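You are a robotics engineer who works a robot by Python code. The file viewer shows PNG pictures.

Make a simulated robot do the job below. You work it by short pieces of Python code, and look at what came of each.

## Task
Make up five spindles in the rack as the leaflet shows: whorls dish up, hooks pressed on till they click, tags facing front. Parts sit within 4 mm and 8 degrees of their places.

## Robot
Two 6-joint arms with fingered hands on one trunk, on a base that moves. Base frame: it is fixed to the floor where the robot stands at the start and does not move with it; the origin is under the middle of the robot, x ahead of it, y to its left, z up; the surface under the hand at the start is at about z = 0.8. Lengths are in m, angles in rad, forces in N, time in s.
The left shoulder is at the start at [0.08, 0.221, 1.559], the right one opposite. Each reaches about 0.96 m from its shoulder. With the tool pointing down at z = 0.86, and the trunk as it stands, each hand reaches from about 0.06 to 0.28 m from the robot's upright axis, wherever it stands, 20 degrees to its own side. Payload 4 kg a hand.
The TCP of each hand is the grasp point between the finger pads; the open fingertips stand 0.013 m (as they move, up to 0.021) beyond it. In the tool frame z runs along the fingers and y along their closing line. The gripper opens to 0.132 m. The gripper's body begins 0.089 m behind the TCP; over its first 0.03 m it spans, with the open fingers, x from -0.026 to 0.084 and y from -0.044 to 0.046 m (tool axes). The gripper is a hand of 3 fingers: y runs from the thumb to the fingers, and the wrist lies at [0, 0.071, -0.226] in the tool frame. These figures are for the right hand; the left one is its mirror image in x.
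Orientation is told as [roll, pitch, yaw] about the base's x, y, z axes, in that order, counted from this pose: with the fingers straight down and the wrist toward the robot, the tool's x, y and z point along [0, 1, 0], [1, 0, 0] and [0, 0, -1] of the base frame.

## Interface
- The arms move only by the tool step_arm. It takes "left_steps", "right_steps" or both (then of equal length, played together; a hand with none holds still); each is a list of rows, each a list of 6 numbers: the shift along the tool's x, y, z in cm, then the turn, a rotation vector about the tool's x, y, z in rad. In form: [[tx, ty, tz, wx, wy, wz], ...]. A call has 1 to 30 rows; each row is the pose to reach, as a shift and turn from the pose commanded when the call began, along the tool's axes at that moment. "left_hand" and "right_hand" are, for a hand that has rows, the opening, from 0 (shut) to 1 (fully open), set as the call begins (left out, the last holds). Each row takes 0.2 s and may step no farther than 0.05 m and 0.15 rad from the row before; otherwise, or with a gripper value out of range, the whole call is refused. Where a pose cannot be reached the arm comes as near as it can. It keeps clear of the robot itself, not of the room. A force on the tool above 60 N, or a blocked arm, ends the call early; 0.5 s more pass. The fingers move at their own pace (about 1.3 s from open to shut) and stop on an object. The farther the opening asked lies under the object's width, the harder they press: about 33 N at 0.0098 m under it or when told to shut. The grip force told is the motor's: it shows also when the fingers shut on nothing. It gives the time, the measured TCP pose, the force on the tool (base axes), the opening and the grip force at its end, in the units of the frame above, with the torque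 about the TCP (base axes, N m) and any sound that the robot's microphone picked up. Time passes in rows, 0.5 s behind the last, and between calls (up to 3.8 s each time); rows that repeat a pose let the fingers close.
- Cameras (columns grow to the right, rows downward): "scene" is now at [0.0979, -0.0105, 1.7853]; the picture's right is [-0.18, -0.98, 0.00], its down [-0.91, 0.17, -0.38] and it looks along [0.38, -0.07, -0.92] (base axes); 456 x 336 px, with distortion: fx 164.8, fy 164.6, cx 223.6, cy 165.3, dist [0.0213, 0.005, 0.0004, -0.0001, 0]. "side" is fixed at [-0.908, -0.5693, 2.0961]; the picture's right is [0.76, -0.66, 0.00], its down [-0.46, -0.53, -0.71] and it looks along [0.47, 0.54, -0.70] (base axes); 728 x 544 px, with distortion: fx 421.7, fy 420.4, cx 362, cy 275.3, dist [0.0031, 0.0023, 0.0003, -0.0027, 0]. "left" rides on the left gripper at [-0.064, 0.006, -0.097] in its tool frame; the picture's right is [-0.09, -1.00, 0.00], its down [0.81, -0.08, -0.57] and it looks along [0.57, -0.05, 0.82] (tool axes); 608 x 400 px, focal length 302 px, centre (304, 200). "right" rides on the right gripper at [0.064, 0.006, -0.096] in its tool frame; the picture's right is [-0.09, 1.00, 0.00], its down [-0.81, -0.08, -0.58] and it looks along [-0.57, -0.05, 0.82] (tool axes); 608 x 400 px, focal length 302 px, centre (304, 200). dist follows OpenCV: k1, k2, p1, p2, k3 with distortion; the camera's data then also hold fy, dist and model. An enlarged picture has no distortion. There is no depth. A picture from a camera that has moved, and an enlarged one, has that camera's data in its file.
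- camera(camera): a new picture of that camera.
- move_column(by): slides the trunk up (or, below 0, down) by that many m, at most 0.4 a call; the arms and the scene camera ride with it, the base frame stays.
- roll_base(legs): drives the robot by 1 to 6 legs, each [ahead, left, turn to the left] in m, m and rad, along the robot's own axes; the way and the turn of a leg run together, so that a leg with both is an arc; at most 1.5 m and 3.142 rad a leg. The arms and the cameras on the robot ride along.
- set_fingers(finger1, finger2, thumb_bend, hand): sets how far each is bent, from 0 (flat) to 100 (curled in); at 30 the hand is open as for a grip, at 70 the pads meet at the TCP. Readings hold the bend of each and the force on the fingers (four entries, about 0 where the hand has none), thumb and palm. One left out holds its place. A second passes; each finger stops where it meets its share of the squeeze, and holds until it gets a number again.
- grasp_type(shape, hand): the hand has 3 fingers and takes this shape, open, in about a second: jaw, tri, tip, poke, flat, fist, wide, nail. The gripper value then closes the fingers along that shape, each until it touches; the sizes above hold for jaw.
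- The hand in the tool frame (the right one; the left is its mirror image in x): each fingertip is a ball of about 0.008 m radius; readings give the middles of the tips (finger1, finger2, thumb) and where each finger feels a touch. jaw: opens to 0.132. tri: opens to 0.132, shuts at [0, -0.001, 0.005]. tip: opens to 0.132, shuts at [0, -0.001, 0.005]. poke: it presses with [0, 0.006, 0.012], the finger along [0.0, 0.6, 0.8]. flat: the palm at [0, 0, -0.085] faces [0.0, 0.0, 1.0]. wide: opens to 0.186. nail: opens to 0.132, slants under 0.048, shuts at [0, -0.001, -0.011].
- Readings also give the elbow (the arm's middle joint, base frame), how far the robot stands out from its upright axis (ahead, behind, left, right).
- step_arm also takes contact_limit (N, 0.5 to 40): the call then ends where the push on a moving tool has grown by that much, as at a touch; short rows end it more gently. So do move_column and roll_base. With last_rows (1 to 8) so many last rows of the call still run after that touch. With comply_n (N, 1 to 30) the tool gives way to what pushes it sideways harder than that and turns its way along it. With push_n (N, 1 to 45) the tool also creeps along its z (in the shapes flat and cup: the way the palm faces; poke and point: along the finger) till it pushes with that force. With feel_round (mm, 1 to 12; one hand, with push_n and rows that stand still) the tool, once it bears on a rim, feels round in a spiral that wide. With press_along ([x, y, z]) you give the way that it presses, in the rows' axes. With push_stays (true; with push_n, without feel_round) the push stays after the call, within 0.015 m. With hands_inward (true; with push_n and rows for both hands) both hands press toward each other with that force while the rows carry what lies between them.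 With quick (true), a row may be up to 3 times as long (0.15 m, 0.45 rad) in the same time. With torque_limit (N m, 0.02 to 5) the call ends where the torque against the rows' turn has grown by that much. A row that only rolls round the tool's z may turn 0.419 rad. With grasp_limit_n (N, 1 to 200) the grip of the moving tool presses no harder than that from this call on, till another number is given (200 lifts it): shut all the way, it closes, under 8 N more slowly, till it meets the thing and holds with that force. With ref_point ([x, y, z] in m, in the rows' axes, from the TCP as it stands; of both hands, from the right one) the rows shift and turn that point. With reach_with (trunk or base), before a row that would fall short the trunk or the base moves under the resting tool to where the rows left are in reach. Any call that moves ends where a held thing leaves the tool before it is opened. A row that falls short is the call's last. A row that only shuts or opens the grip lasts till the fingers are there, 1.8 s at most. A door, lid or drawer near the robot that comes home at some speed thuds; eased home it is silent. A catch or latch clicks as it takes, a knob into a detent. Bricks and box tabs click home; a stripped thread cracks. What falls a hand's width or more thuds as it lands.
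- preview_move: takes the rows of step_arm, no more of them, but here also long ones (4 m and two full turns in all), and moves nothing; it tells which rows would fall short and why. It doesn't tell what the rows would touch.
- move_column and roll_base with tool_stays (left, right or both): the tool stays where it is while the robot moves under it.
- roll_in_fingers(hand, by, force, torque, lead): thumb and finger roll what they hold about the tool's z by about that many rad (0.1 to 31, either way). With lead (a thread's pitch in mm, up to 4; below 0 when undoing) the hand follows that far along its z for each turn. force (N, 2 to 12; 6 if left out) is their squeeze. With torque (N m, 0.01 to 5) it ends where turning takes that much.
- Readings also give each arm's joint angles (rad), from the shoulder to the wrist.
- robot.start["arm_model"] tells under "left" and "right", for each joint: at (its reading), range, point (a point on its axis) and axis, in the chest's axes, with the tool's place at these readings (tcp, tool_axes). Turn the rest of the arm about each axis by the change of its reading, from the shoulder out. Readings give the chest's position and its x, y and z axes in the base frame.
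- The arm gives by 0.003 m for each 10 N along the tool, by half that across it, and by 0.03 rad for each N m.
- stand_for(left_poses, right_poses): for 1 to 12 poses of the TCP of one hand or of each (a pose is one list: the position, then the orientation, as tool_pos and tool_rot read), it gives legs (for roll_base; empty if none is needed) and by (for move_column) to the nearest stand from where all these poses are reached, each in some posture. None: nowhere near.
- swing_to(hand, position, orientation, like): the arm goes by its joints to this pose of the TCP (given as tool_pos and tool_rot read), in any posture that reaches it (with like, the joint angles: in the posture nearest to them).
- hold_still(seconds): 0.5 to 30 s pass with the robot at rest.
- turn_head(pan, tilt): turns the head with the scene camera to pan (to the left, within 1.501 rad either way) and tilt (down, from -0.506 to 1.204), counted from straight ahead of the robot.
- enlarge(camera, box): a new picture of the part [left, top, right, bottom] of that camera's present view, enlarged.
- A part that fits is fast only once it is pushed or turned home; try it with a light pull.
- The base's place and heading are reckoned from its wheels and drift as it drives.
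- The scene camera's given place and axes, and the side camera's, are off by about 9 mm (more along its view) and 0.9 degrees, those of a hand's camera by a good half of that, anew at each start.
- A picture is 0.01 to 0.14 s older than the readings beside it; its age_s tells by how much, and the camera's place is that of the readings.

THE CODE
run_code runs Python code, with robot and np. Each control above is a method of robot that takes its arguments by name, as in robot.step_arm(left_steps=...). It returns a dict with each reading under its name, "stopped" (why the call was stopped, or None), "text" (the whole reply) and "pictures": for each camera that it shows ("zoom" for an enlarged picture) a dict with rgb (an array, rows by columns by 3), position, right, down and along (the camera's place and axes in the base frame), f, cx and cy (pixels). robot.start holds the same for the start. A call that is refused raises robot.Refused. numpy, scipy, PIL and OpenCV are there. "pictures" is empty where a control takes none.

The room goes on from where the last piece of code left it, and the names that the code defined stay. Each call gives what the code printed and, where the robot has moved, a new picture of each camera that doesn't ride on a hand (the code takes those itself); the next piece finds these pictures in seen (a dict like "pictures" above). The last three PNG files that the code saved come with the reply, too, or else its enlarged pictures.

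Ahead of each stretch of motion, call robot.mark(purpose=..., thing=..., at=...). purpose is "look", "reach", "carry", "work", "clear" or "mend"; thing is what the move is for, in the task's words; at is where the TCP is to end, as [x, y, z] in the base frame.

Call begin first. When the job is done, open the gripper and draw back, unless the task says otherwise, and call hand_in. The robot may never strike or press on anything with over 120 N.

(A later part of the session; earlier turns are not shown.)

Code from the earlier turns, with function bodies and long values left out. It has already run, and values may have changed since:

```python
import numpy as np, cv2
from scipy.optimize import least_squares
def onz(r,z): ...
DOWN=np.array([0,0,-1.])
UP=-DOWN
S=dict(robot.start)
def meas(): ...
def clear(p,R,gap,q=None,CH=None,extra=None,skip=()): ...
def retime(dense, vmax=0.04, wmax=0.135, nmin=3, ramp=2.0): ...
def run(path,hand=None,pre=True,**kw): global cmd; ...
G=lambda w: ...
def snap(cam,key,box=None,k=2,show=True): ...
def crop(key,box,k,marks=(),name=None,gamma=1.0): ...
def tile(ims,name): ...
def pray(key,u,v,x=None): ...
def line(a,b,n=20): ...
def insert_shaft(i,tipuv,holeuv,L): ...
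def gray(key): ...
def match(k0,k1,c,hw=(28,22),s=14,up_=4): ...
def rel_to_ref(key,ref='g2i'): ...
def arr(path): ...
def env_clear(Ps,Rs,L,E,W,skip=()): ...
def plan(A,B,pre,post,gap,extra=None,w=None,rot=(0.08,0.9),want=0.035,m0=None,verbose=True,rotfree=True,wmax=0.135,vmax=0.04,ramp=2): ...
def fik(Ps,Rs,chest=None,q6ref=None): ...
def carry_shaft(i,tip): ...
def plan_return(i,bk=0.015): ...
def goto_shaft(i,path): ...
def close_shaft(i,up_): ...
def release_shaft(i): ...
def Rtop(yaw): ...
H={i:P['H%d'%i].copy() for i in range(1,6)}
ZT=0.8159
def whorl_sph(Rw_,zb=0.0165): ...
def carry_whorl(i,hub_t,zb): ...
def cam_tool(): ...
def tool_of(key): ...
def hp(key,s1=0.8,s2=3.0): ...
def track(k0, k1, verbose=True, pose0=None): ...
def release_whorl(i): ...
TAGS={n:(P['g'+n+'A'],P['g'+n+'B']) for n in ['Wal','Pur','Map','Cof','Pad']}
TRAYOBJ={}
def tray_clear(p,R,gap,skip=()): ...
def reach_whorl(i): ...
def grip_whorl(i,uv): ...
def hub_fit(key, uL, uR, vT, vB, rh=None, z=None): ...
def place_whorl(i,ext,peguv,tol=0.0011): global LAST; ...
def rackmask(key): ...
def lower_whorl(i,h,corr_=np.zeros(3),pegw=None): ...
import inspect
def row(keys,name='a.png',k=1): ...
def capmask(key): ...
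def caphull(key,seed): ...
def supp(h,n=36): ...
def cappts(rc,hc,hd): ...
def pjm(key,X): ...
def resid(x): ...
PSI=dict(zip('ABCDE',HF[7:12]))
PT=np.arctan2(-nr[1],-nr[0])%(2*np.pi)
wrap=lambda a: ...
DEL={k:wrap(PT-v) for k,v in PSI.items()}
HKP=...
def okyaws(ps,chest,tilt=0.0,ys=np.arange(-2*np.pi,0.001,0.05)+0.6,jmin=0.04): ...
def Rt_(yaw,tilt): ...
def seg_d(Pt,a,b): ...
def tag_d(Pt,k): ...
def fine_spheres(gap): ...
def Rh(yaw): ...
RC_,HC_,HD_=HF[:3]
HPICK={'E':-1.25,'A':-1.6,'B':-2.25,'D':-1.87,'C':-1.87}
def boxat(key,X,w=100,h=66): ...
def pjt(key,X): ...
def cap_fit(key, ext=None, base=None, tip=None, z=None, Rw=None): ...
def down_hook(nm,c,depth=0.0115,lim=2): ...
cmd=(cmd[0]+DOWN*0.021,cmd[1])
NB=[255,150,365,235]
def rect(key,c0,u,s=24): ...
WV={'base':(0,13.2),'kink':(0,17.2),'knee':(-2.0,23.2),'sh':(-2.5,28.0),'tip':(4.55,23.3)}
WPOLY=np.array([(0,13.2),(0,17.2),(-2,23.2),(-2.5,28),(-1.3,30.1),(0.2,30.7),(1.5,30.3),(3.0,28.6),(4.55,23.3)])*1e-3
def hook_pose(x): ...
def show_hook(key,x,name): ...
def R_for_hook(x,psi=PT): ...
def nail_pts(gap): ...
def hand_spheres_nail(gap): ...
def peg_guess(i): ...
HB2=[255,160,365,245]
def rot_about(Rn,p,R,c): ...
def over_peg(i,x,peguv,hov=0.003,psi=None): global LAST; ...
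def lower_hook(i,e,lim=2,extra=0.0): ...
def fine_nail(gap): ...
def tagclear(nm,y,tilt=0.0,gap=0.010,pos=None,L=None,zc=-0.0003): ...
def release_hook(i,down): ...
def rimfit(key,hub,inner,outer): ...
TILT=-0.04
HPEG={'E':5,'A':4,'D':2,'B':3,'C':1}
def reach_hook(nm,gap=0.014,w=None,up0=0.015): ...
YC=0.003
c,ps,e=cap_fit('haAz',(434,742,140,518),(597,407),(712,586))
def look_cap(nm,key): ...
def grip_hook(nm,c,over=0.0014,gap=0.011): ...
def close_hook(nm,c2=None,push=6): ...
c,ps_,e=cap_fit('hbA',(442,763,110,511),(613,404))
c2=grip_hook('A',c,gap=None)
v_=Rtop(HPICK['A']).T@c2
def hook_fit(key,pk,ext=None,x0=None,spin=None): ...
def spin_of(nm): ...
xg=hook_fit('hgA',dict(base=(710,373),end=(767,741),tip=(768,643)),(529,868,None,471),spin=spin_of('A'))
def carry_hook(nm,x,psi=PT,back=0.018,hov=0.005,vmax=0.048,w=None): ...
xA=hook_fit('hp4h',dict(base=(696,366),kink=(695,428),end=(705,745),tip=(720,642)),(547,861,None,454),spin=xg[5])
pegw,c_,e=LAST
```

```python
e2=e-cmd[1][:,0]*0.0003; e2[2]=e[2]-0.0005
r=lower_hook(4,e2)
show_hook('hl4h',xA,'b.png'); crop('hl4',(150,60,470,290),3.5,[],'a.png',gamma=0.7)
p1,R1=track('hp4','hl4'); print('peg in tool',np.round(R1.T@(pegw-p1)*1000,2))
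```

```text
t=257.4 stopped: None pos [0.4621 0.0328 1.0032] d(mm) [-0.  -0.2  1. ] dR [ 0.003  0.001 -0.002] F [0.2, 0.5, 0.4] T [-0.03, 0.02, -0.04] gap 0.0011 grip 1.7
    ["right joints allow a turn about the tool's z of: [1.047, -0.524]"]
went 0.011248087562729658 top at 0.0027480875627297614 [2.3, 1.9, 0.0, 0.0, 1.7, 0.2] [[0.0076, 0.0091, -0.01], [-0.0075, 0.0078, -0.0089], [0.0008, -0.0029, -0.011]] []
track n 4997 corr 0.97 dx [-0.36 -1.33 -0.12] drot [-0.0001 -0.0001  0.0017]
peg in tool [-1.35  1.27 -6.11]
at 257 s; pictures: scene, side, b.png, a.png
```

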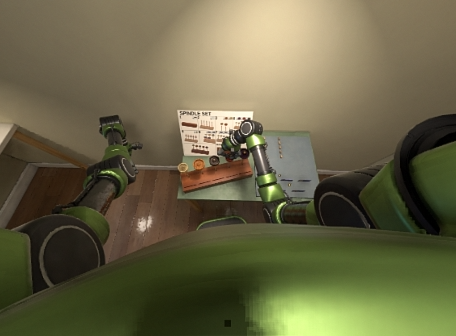

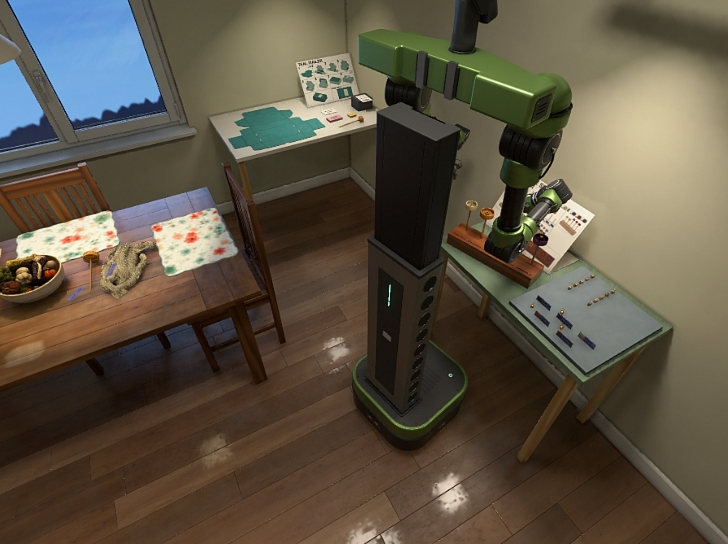

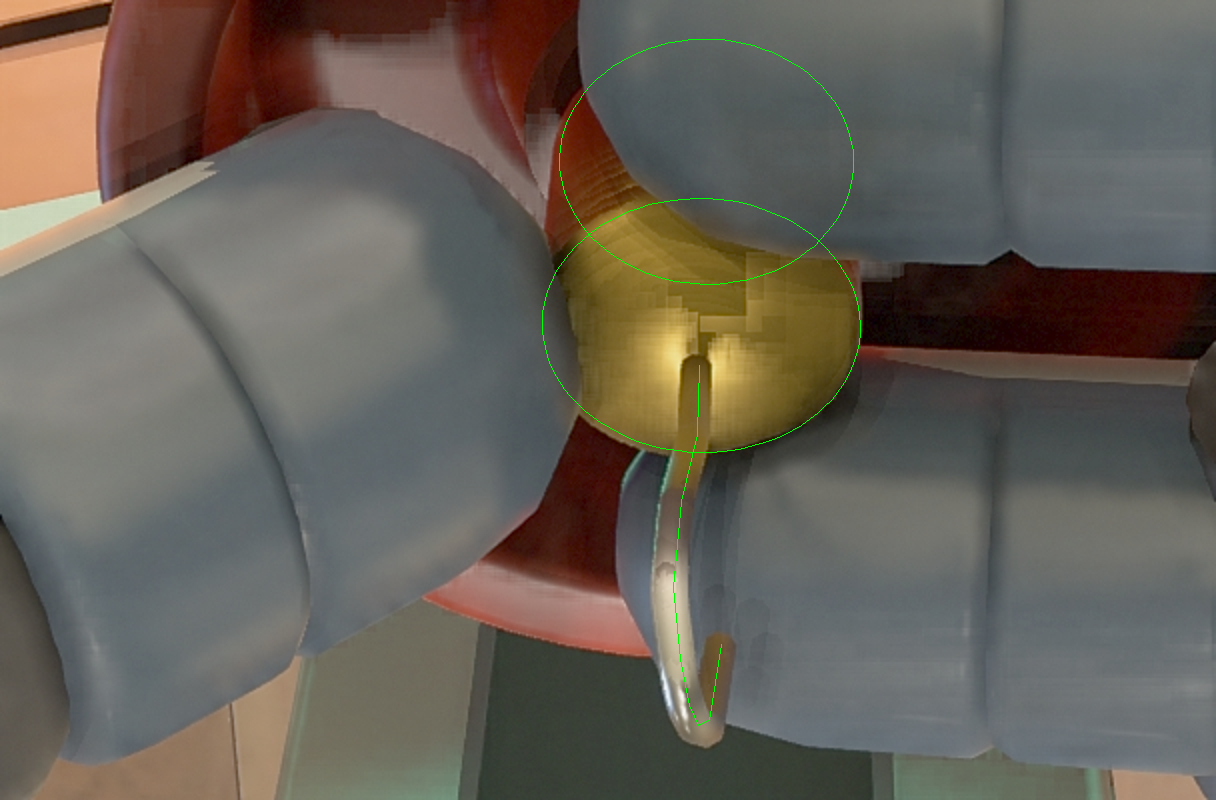

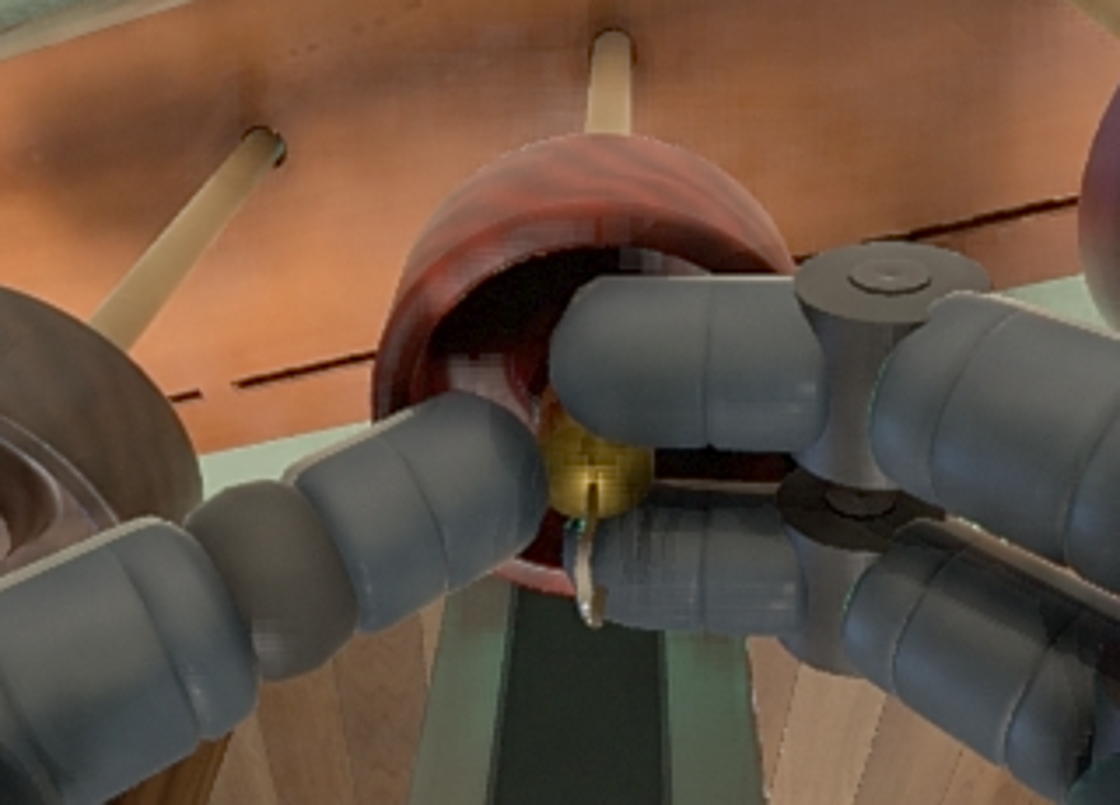

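```python
def sounds(r): return [l for l in r['text'].split('\n') if 'heard' in l]
def press_small(i,x,zhand=None):
    A=cmd; c,u,a=hook_pose(x); axis=A[0]+A[1]@(c+a*0.011); yaw=np.arctan2(A[1][1,1],A[1][0,1]); R=Rt_(yaw,-0.07)
    p=axis-R@np.array([-0.0002,0.0032,-0.008]); p[2]=A[0][2]+0.0008 if zhand is None else zhand
    robot.mark(purpose='work',thing='hook',at=list(map(float,p+DOWN*0.002)))
    run(retime(line(A,(p,R)),vmax=0.01,wmax=0.07,ramp=1),hand=G(0.007),grasp_limit_n=4)
    snap('right','hq%dh'%i,HB2,k=2,show=False); crop('hq%dh'%i,(0,0,608,400),2,[],'a.png',gamma=0.6)
    print(S['right_finger forces'])
def press_home(i,wait=3,depth=(0.001,0.002,0.003,0.004,0.005),**kw):
    A=cmd; robot.mark(purpose='work',thing='hook',at=list(map(float,A[0]+DOWN*0.002)))
    r=run([A]*wait+[(A[0]+DOWN*z,A[1]) for z in depth],contact_limit=8,grasp_limit_n=5,**kw)
    print('went',A[0][2]-cmd[0][2],S['right_finger forces'],r.get('right_touch'),sounds(r))
    snap('right','hk%d'%i,k=2,show=False); snap('right','hk%dh'%i,HB2,k=2,show=False); crop('hk%dh'%i,(0,0,608,400),2,[],'b.png',gamma=0.6); return r
press_small(4,xA)
```

```text
t=258.8 stopped: None pos [0.4623 0.0328 1.0035] d(mm) [0.4 0.6 0.5] dR [-0.003 -0.002 -0.004] F [-0.3, 0.6, 2.1] T [0.0, 0.0, -0.01] gap 0.0075 grip 0.0
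    ["right joints allow a turn about the tool's z of: [1.047, -0.524]"]
[0.4, 0.2, 0.0, 0.1, 1.9, 0.1]
at 259 s; pictures: scene, side, a.png
```

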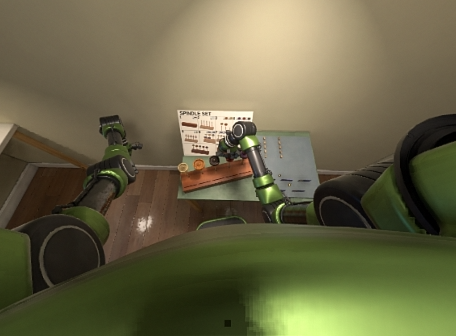

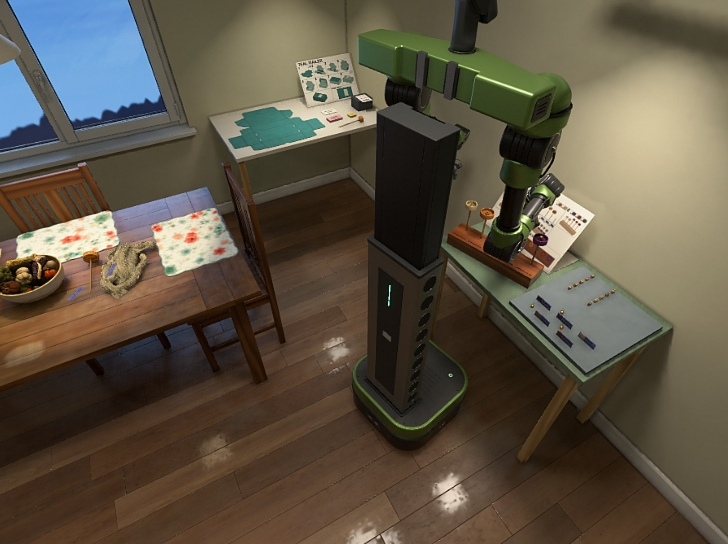

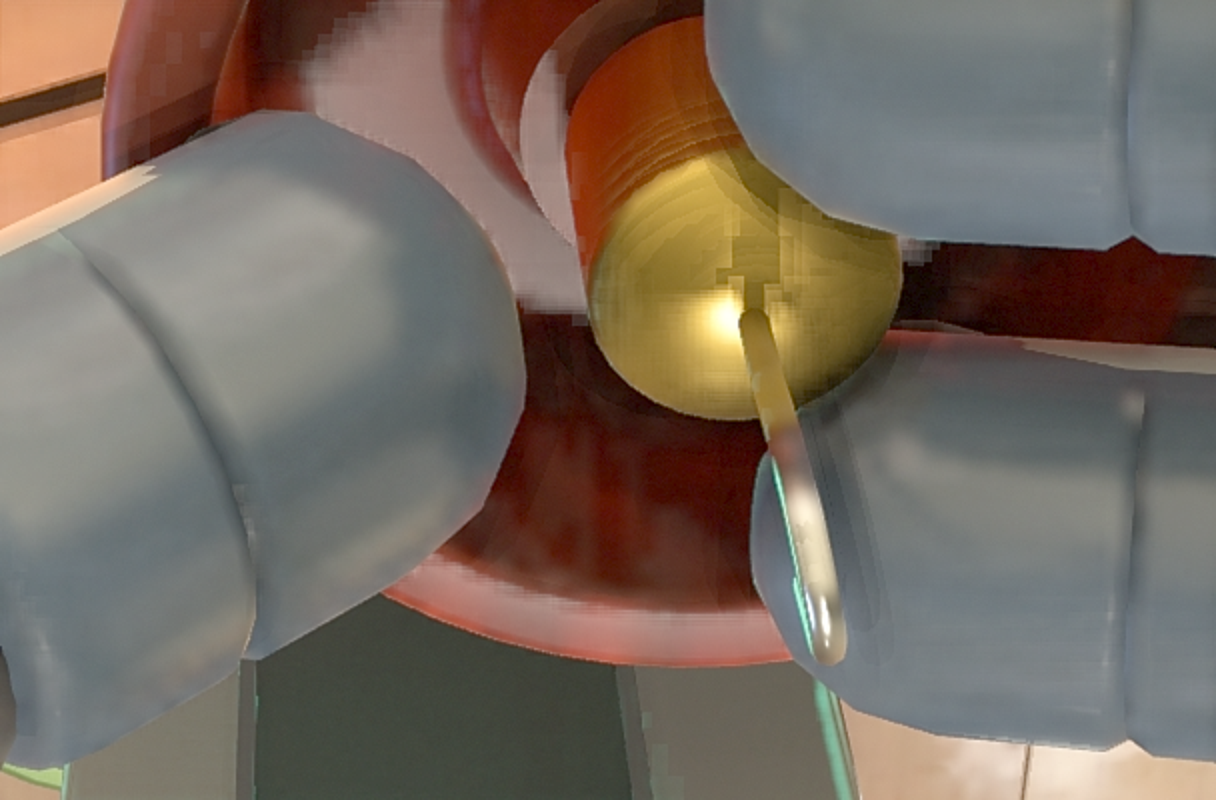

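```python
print(S.get('right_touch'),S['right_fingertips'])
c,ps,e=cap_fit('hq4h',(566,902,None,421),(754,320)); V=Rtop(np.arctan2(cmd[1][1,1],cmd[1][0,1])); print(V.T@c,e, cmd[0]+c,meas()[0]+c)
print([np.round(V.T@cmd[1]@np.array(t)*1000,1) for t in S['right_fingertips']])
```

```text
[[0.0166, 0.0133, -0.0028], [-0.016, 0.0148, -0.0037], [-0.001, -0.0149, -0.0044]] [[0.0125, 0.012, -0.0108], [-0.0124, 0.0117, -0.011], [-0.0005, -0.0115, -0.0116]]
[0.0003 0.0039 0.0018] [-0.3  1.2 -2.5 -0.8  2.4] [0.4618 0.0284 1.0012] [0.4622 0.0289 1.0017]
[array([ 12.5,  11.2, -11.6]), array([-12.4,  10.9, -11.8]), array([ -0.5, -12.3, -10.8])]
at 259 s; pictures: none, as the robot has not moved
```

```python
A=cmd
r=run([(A[0]+UP*0.0012,A[1])]*3,hand=0.0,grasp_limit_n=4.5); print(S['right_finger forces'],r.get('right_touch'))
r=press_home(4,wait=0,depth=(0.001,0.002,0.003,0.004,0.005,0.0055))
```

```text
t=259.7 stopped: None pos [0.4621 0.0327 1.0038] d(mm) [ 0.2  0.5 -0.4] dR [-0.003  0.    -0.004] F [-0.5, 0.0, -0.9] T [0.0, -0.01, 0.01] gap 0.0005 grip 3.2
    ["right joints allow a turn about the tool's z of: [1.047, -0.524]"]
[1.5, 1.4, 0.0, 0.0, 2.1, 0.0] [[0.005, 0.0052, -0.0107], [-0.005, 0.0058, -0.01], [-0.0006, -0.0015, -0.0098]]
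t=261.1 stopped: None pos [0.4621 0.0316 1.0021] d(mm) [ 0.2 -0.6  3.4] dR [-0.001 -0.002 -0.003] F [0.9, -0.4, 4.8] T [-0.02, 0.01, -0.02] gap 0.0003 grip 4.8
    ["right joints allow a turn about the tool's z of: [1.047, -0.524]", 'heard: snap']
went 0.005499999999999949 [3.1, 4.0, 0.1, 0.1, 5.3, 0.1] [[0.0052, 0.0059, -0.01], [-0.0066, 0.006, -0.0101], [-0.0005, -0.0028, -0.0103]] ['heard: snap']
at 261 s; pictures: scene, side, b.png
```

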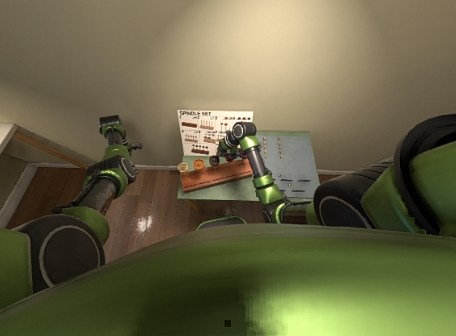

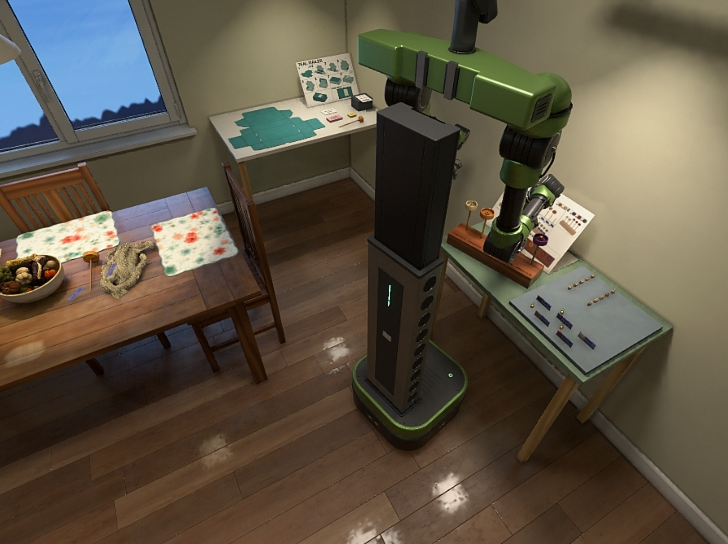

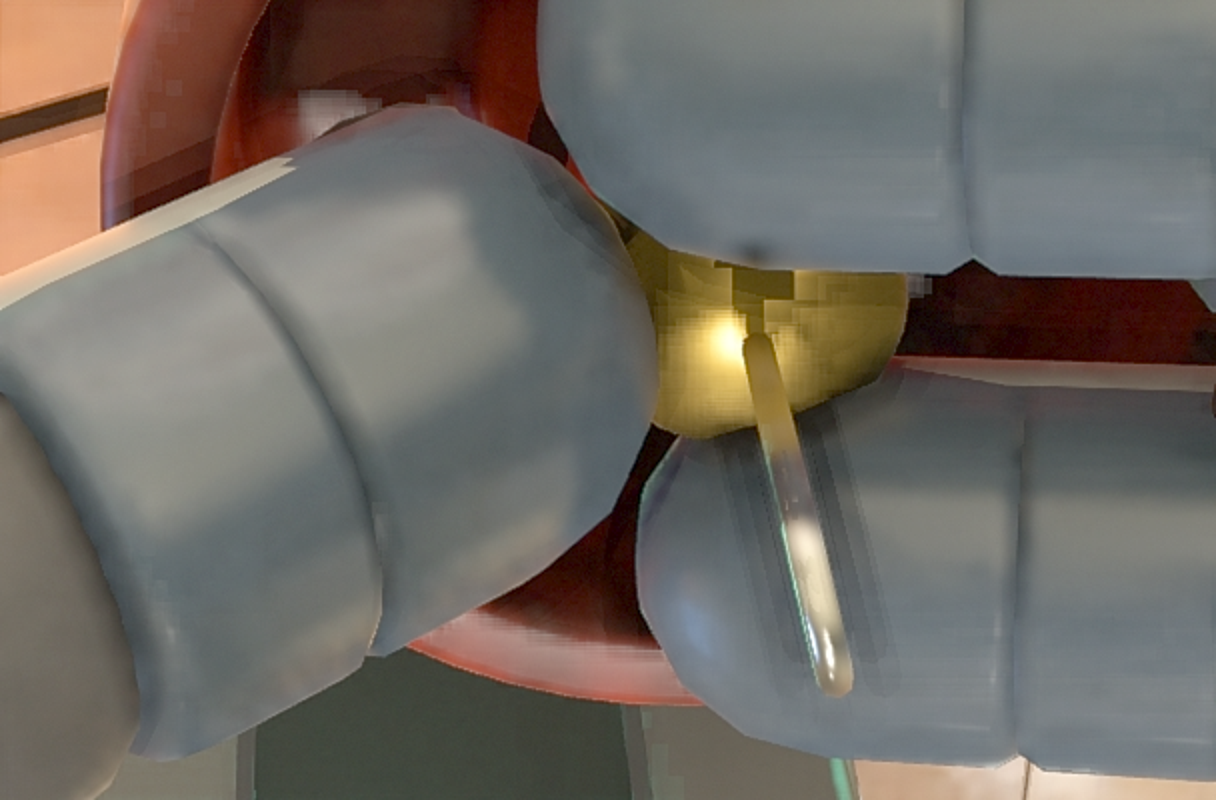

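```python
def pull_hook(i,lift=0.003):
    A=cmd; un=max(meas()[0][2]-A[0][2],0.0); un=0.5*un+0.5*max(S['right_force'][2],0)/2200; tot=un+lift
    r=run([(A[0]+UP*tot*f,A[1]) for f in (0.3,0.7,1)],grasp_limit_n=3); print(S['right_finger forces'],r.get('right_touch'))
    snap('right','hu%d'%i,k=2,show=False); snap('right','hu%dh'%i,HB2,k=2,show=False)
    p0,R0=track('hp%d'%i,'hk%d'%i,verbose=False); p1,R1=track('hp%d'%i,'hu%d'%i,verbose=False); print('hand rose',np.round((p1-p0)*1000,1))
    tile([crop('hk%d'%i,(200,60,420,260),3,gamma=0.7),crop('hu%d'%i,(200,60,420,260),3,gamma=0.7)],'a.png')
    tile([crop('hk%dh'%i,(0,0,608,400),1.3,gamma=0.7),crop('hu%dh'%i,(0,0,608,400),1.3,gamma=0.7)],'b.png')
pull_hook(4,0.0035)
```

```text
t=262.2 stopped: None pos [0.4634 0.0328 1.0044] d(mm) [ 1.5  0.6 -0.6] dR [-0.004  0.002 -0.005] F [-0.1, 0.6, -0.3] T [0.0, -0.02, 0.02] gap 0.0003 grip 2.9
    ["right joints allow a turn about the tool's z of: [1.047, -0.524]"]
[1.8, 2.4, 0.1, 0.0, 2.1, 0.0] [[0.0048, 0.0062, -0.0098], [-0.0064, 0.0055, -0.0082], [-0.0013, -0.0004, -0.0106]]
hand rose [1.1 0.1 4.2]
at 262 s; pictures: scene, side, a.png, b.png
```

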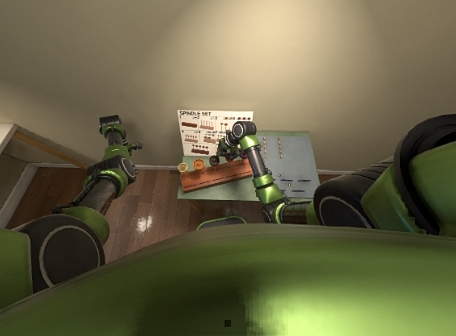

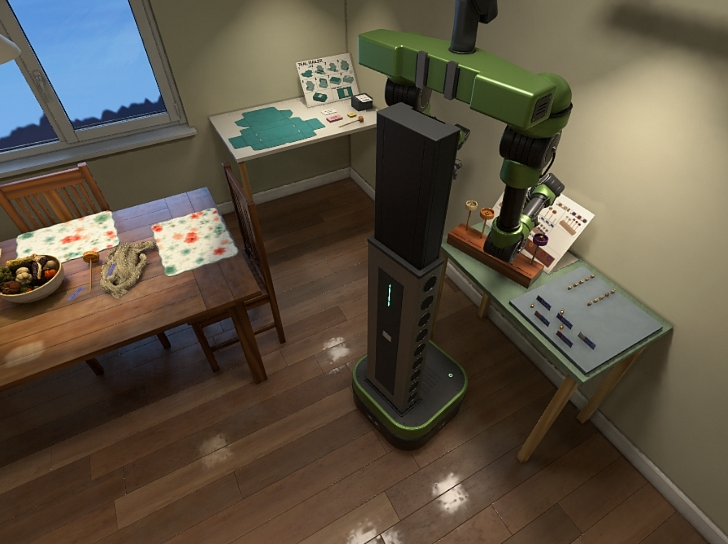

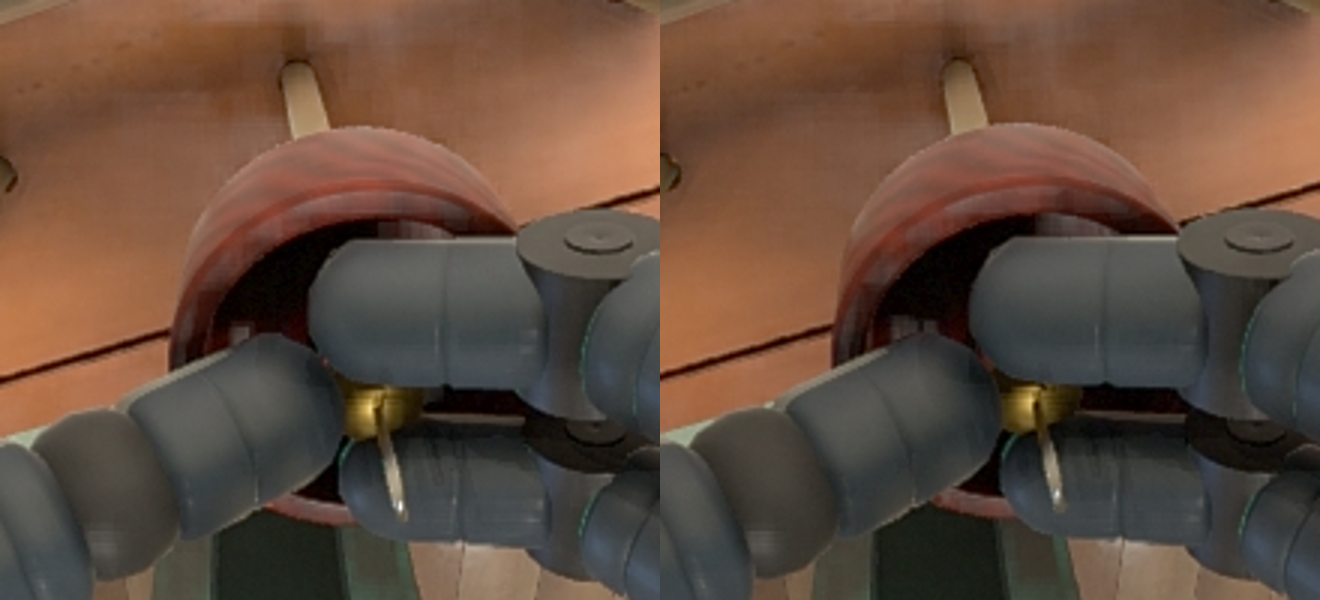

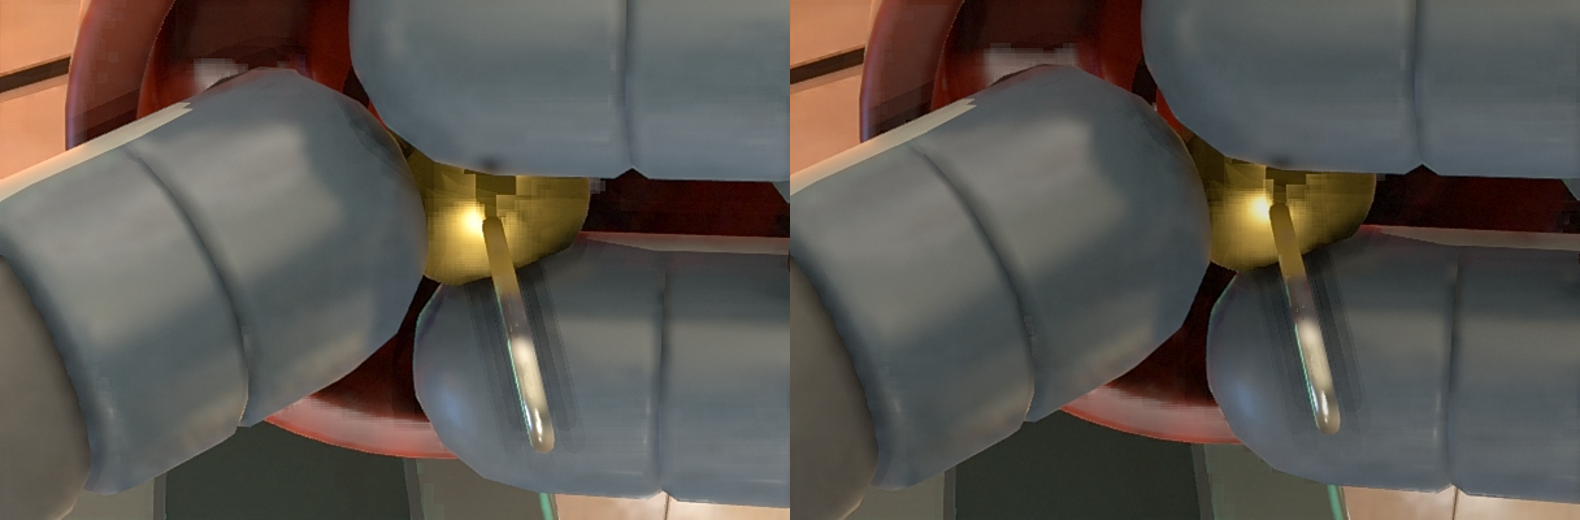

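```python
src=inspect.getsource(hook_fit).replace("out.append((x[0]+0.0002)/0.0001)","out.append(((c+a*0.011)[0]+0.0002)/0.0001)"); exec(src)
HPEG.update({'D':1,'B':3,'C':2})
for nm in 'DBC':
    y=HPICK[nm]; R=Rh(y); p=HKP[nm]-Rtop(y)[:,1]*YC; cl=clear(p,R,0.012); Q,E_,W_,eb,jm=fik(np.array([p,p+UP*0.036]),np.array([R,R]))
    R2=Rt_(y+DEL[nm],0.07); p2=H[HPEG[nm]]*[1,1,0]+UP*1.002; Q2,_,_,eb2,jm2=fik(np.array([p2,p2+UP*0.02]),np.array([R2,R2]))
    print(nm,{k:round(v,3) for k,v in cl.items() if v<0.05},tagclear(nm,y,TILT,0.013)[:2],'pick',np.round(jm,2),np.round(eb,3),Q[0,6].round(2),'place',np.round(jm2,2),np.round(eb2,3),Q2[0,6].round(2),{k:round(v,3) for k,v in clear(p2,R2,0.004,skip=('sp%d'%HPEG[nm],)).items() if v<0.03})
release_hook(4,0.002)
reach_hook('D',gap=0.014)
```

```text
D {'table': 0.015, 'trayparts': -0.025} ('Pur', np.float64(0.009544367586593555)) pick [0.32 0.22] [0.187 0.177] 0.86 place [0.32 0.28] [0.167 0.168] 1.62 {'sp2': 0.014}
B {'table': 0.015, 'trayparts': -0.025} ('Wal', np.float64(0.016160599319671305)) pick [0.8  0.76] [0.021 0.019] -1.66 place [0.69 0.64] [0.106 0.106] -2.22 {'sp2': 0.027}
C {'table': 0.015, 'trayparts': -0.025} ('Wal', np.float64(0.010546608595932101)) pick [0.72 0.63] [0.125 0.112] -1.44 place [0.54 0.49] [0.109 0.109] -1.97 {'sp1': 0.029}
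t=262.9 stopped: None pos [0.4638 0.0323 1.0029] d(mm) [ 1.9  0.1 -0.1] dR [-0.004  0.002 -0.005] F [1.1, -0.4, 0.2] T [-0.04, 0.02, -0.03] gap 0.0003 grip 3.2
    ["right joints allow a turn about the tool's z of: [1.047, -0.524]"]
t=264.4 stopped: None pos [0.4617 0.032  1.0425] d(mm) [-0.2 -0.2 -0.5] dR [-0.001 -0.002 -0.005] F [-0.2, 0.0, -0.3] T [-0.03, 0.03, -0.04] gap 0.0126 grip 0.1
    ["right joints allow a turn about the tool's z of: [1.047, -0.349]"]
rows 13 elbow 0.061 jm 0.12 dq 0.13 qend [ 0.96 -0.06 -0.    1.43  0.51 -1.78  0.91] {'trayparts': 0.038, 'sp4': 0.041, 'sp5': 0.039}
t=267.3 stopped: None pos [ 0.2939 -0.304   0.8524] d(mm) [-1.5  0.3  0.5] dR [ 0.003  0.006 -0.   ] F [-0.1, -0.1, -0.4] T [-0.01, -0.05, 0.01] gap 0.0146 grip 0.1
    ["right joints allow a turn about the tool's z of: [1.92, -0.698]"]
ext 521.0 823.0 77.0 457.0
at 267 s; pictures: scene, side, haD.png, haDz.png
```

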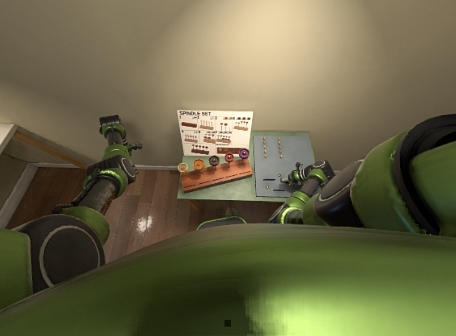

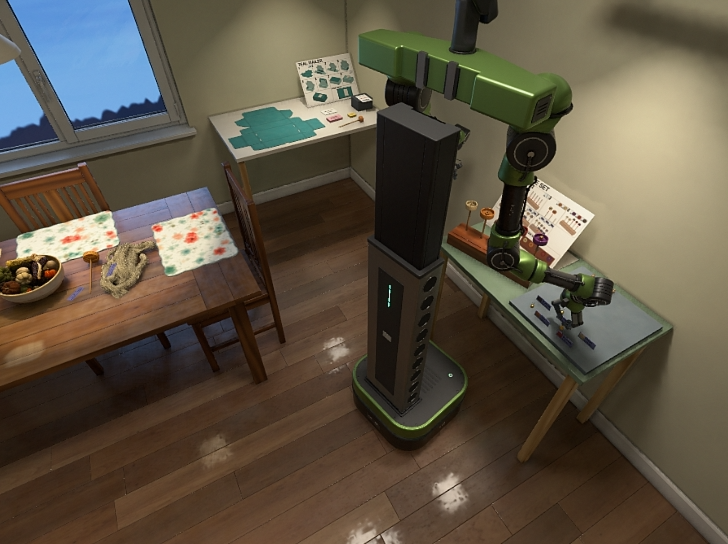

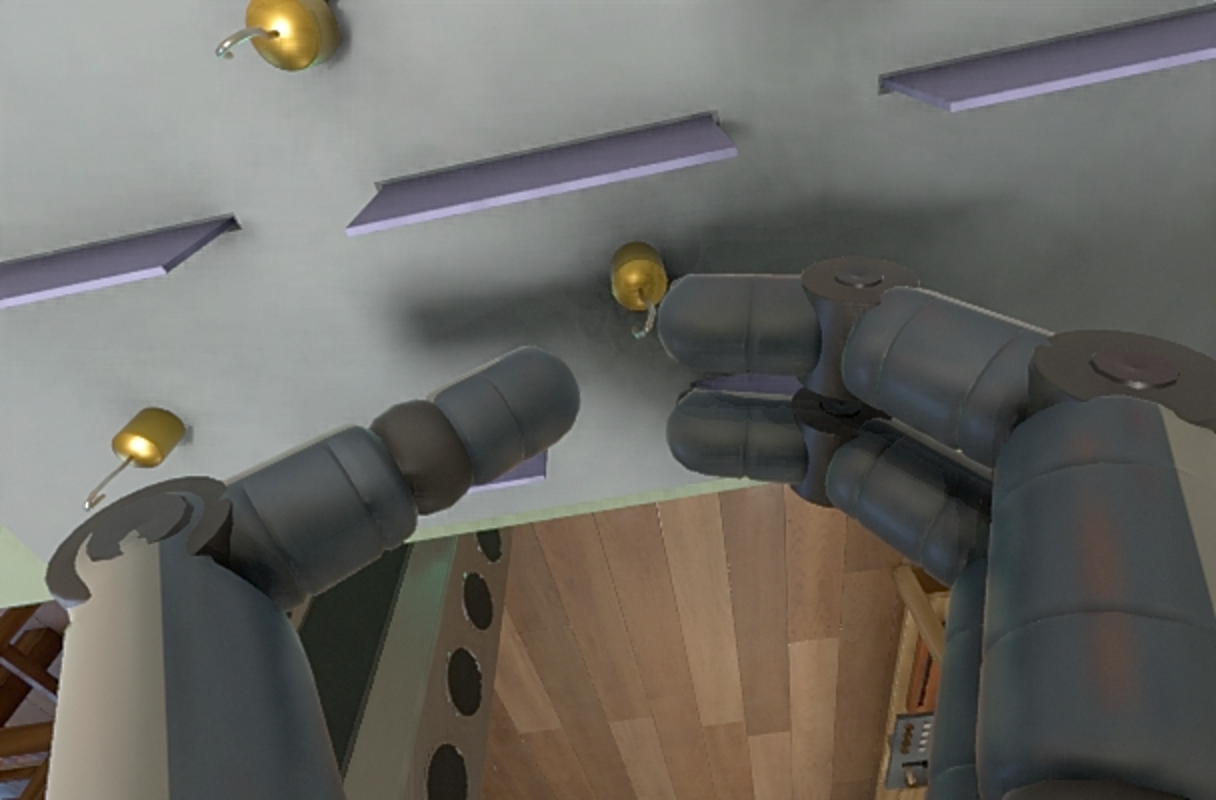

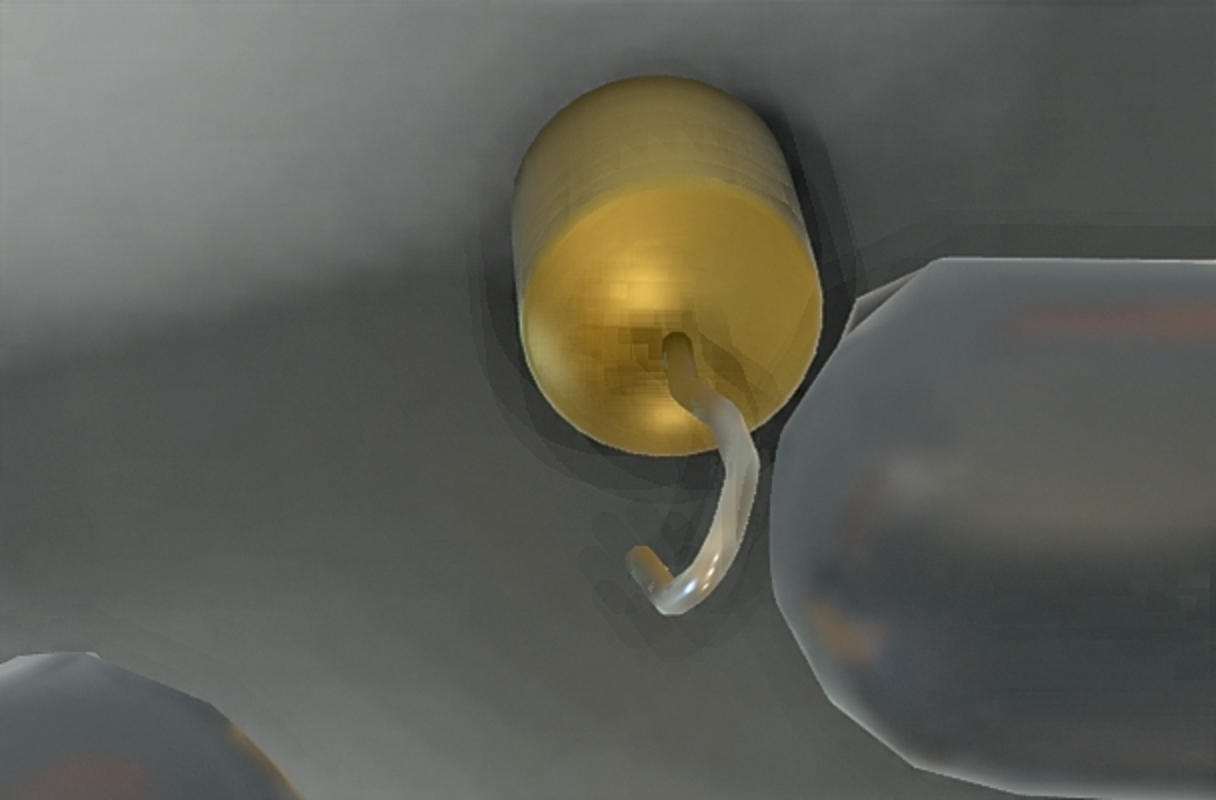

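```python
c,ps,e=cap_fit('haDz',(513,824,74,457),(677,344),(641,558)); V=Rtop(HPICK['D']); print(c,V.T@c,ps,PSI['D'],e); PSI['D']=ps
pt,Rt=tool_of('haD'); capw=pt+c; print('cap',capw)
print('Pur top',onz(pray('haD',348,231),0.843),onz(pray('haD',736,150),0.843),TAGS['Pur'])
print('Pad top end?', 'Wal',onz(pray('haD',163,271),0.843),TAGS['Wal'][1],'Map',onz(pray('haD',951,106),0.843),TAGS['Map'][0])
print(tagclear('D',HPICK['D'],TILT,0.014,pos=capw*[1,1,0]+UP*ZT)[:2])
snap('right','tgP1',[335,40,385,90],k=1,show=False); snap('right','tgP2',[165,80,215,125],k=1,show=False); row(['tgP2','tgP1'],'a.png',1.4)
```

```text
[ 0.0014 -0.0062 -0.0355] [0.0032 0.0055 0.0355] 2.2540914886934 2.256032023600886 [-0.8 -0.5  0.6 -1.4  1.7 -0.1 -0.4  0.9]
cap [ 0.2958 -0.3105  0.8167]
Pur top [ 0.3337 -0.2684  0.843 ] [ 0.3191 -0.3356  0.843 ] (array([ 0.334 , -0.2673,  0.8425]), array([ 0.3189, -0.3354,  0.843 ]))
Pad top end? Wal [ 0.341  -0.2336  0.843 ] [ 0.341  -0.2331  0.8431] Map [ 0.3114 -0.37    0.843 ] [ 0.3116 -0.3704  0.8429]
('Pur', np.float64(0.007602009060141033))
at 267 s; pictures: a.png
```

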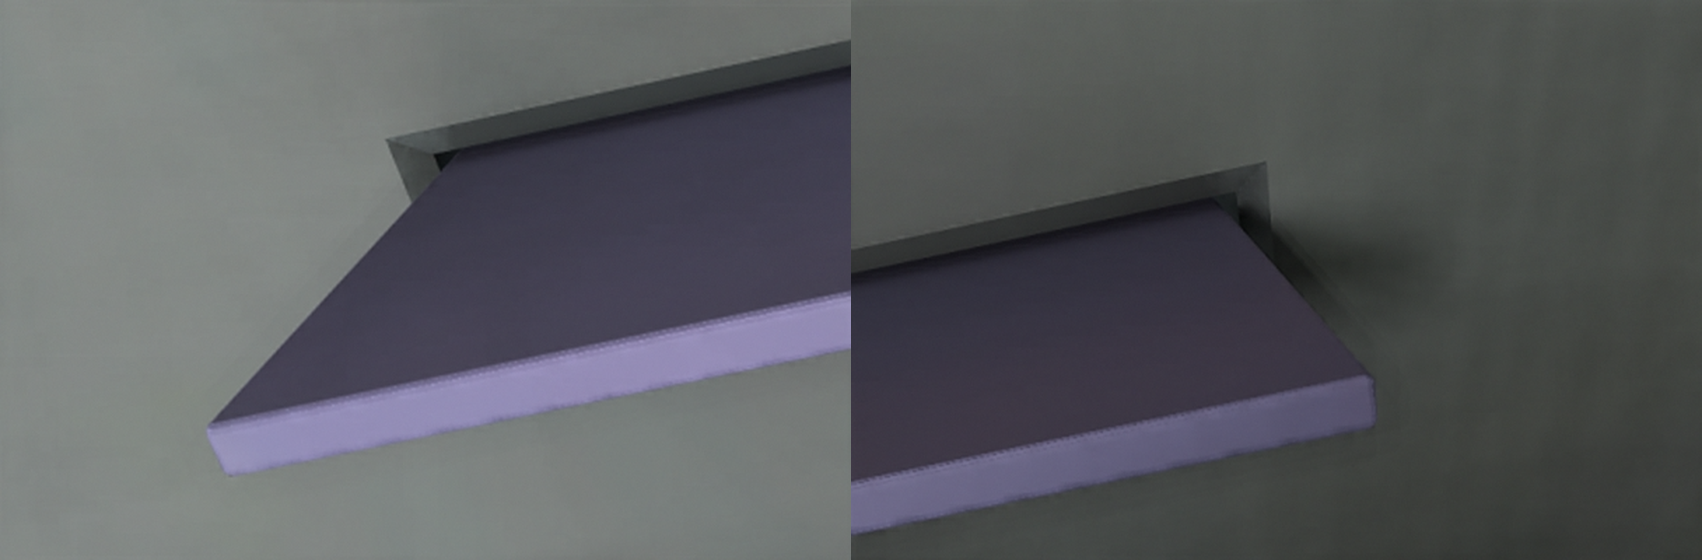

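```python
def take_hook(nm,c,gap=None):
    c2=grip_hook(nm,c,gap=gap); v_=Rtop(HPICK[nm]).T@c2; crop('hd'+nm,(0,0,608,400),2,[],'a.png',gamma=0.6)
    if abs(v_[0])<0.0014 and abs(v_[1]-YC)<0.0016: close_hook(nm)
take_hook('D',c)
```

```text
t=269.8 stopped: None pos [ 0.2967 -0.3088  0.8161] d(mm) [-0.4 -1.3  0.8] dR [-0.001 -0.002  0.   ] F [-1.0, 1.4, 4.0] T [0.09, 0.0, 0.03] gap 0.0148 grip 0.0
    ["right joints allow a turn about the tool's z of: [1.92, -4.189]"]
[None, None, [-0.001, -0.0134, -0.0019]] [0.0, 0.0, 0.0, 0.0, 3.8, 0.0]
cap now [-1.4  3.6 -0.3] [ 32.  -29.6  -2.6]
at 270 s; pictures: scene, side, a.png
```

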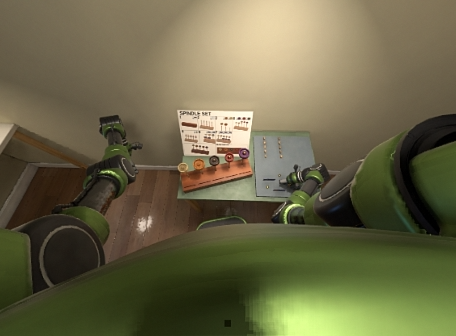

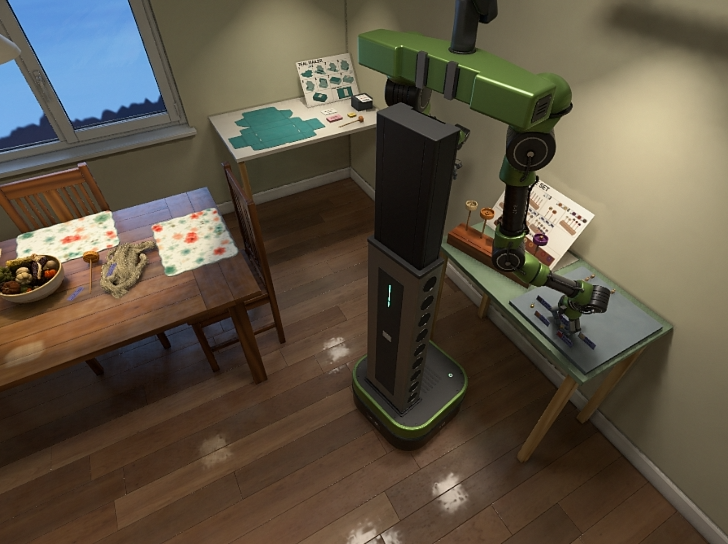

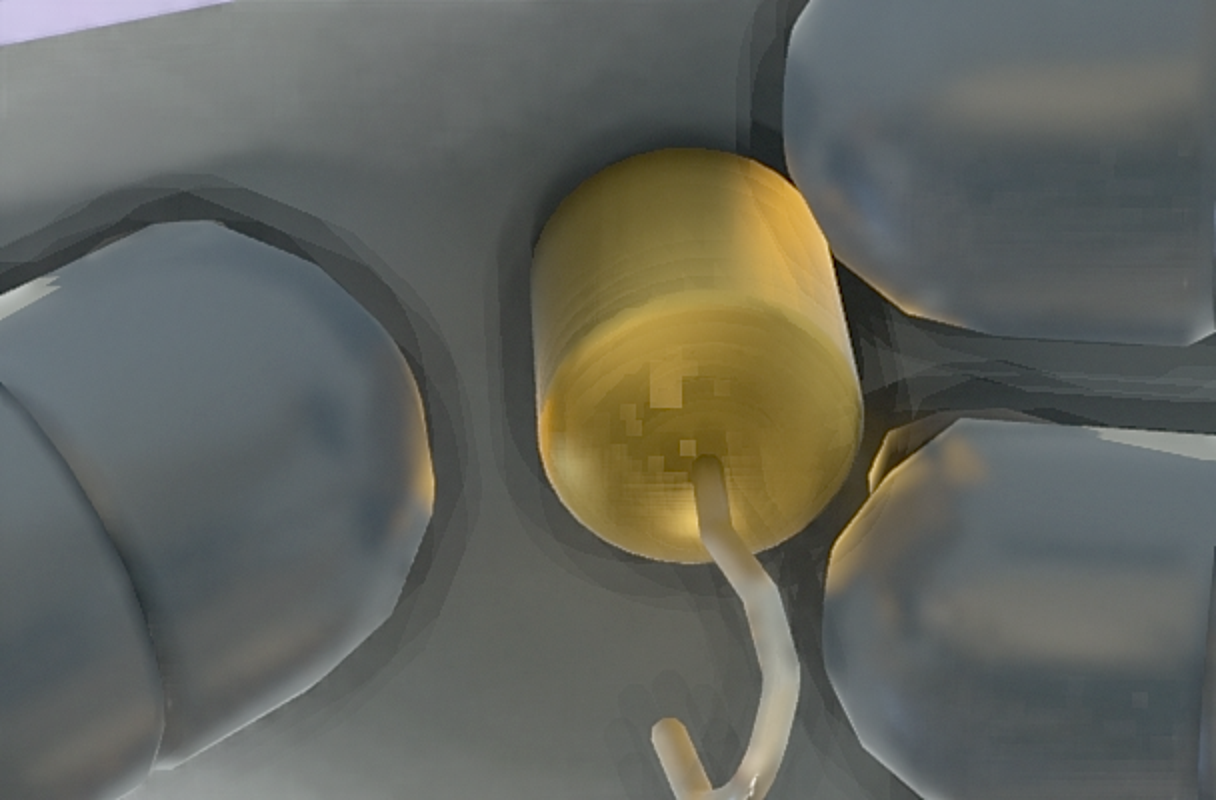

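```python
c2,ps,e=cap_fit('hdD',(531,863,148,564),(709,466),(668,730)); print(V.T@c2,ps,e)
def close_hook(nm,c2=None,push=6):
    A=cmd; V=Rtop(HPICK[nm]); d=np.zeros(3)
    if c2 is not None: d=c2-V[:,1]*YC; d[2]=0
    r=run([(A[0]+d,A[1])]*4,hand=0.0,push_n=push,grasp_limit_n=3); print(r.get('right_touch'),S['right_finger forces'],S['right_fingertips'])
    snap('right','hg'+nm,HB2,k=2,show=False); crop('hg'+nm,(0,0,608,400),2,[],'hg%s.png'%nm,gamma=0.6)
close_hook('D',c2,push=7)
```

```text
[-0.0005  0.0024  0.0001] 2.257322983214209 [ 1.9 -0.2 -0.2 -3.  -0.9  1.1 -0.7  1.8]
t=271.6 stopped: None pos [ 0.2976 -0.3068  0.8159] d(mm) [ 1.  -0.1  3.6] dR [-0.001 -0.002 -0.   ] F [0.2, 2.5, 6.0] T [0.03, -0.04, 0.01] gap 0.0029 grip 2.9
    ["right joints allow a turn about the tool's z of: [1.92, -4.189]"]
[[0.0053, 0.0061, -0.0115], [-0.0062, 0.006, -0.0119], [0.0004, -0.0047, -0.0053]] [1.8, 1.9, 0.0, 0.1, 7.8, 0.1] [[0.012, 0.0085, -0.011], [-0.0116, 0.008, -0.0107], [0.0, -0.01, -0.0136]]
at 272 s; pictures: scene, side, hgD.png
```

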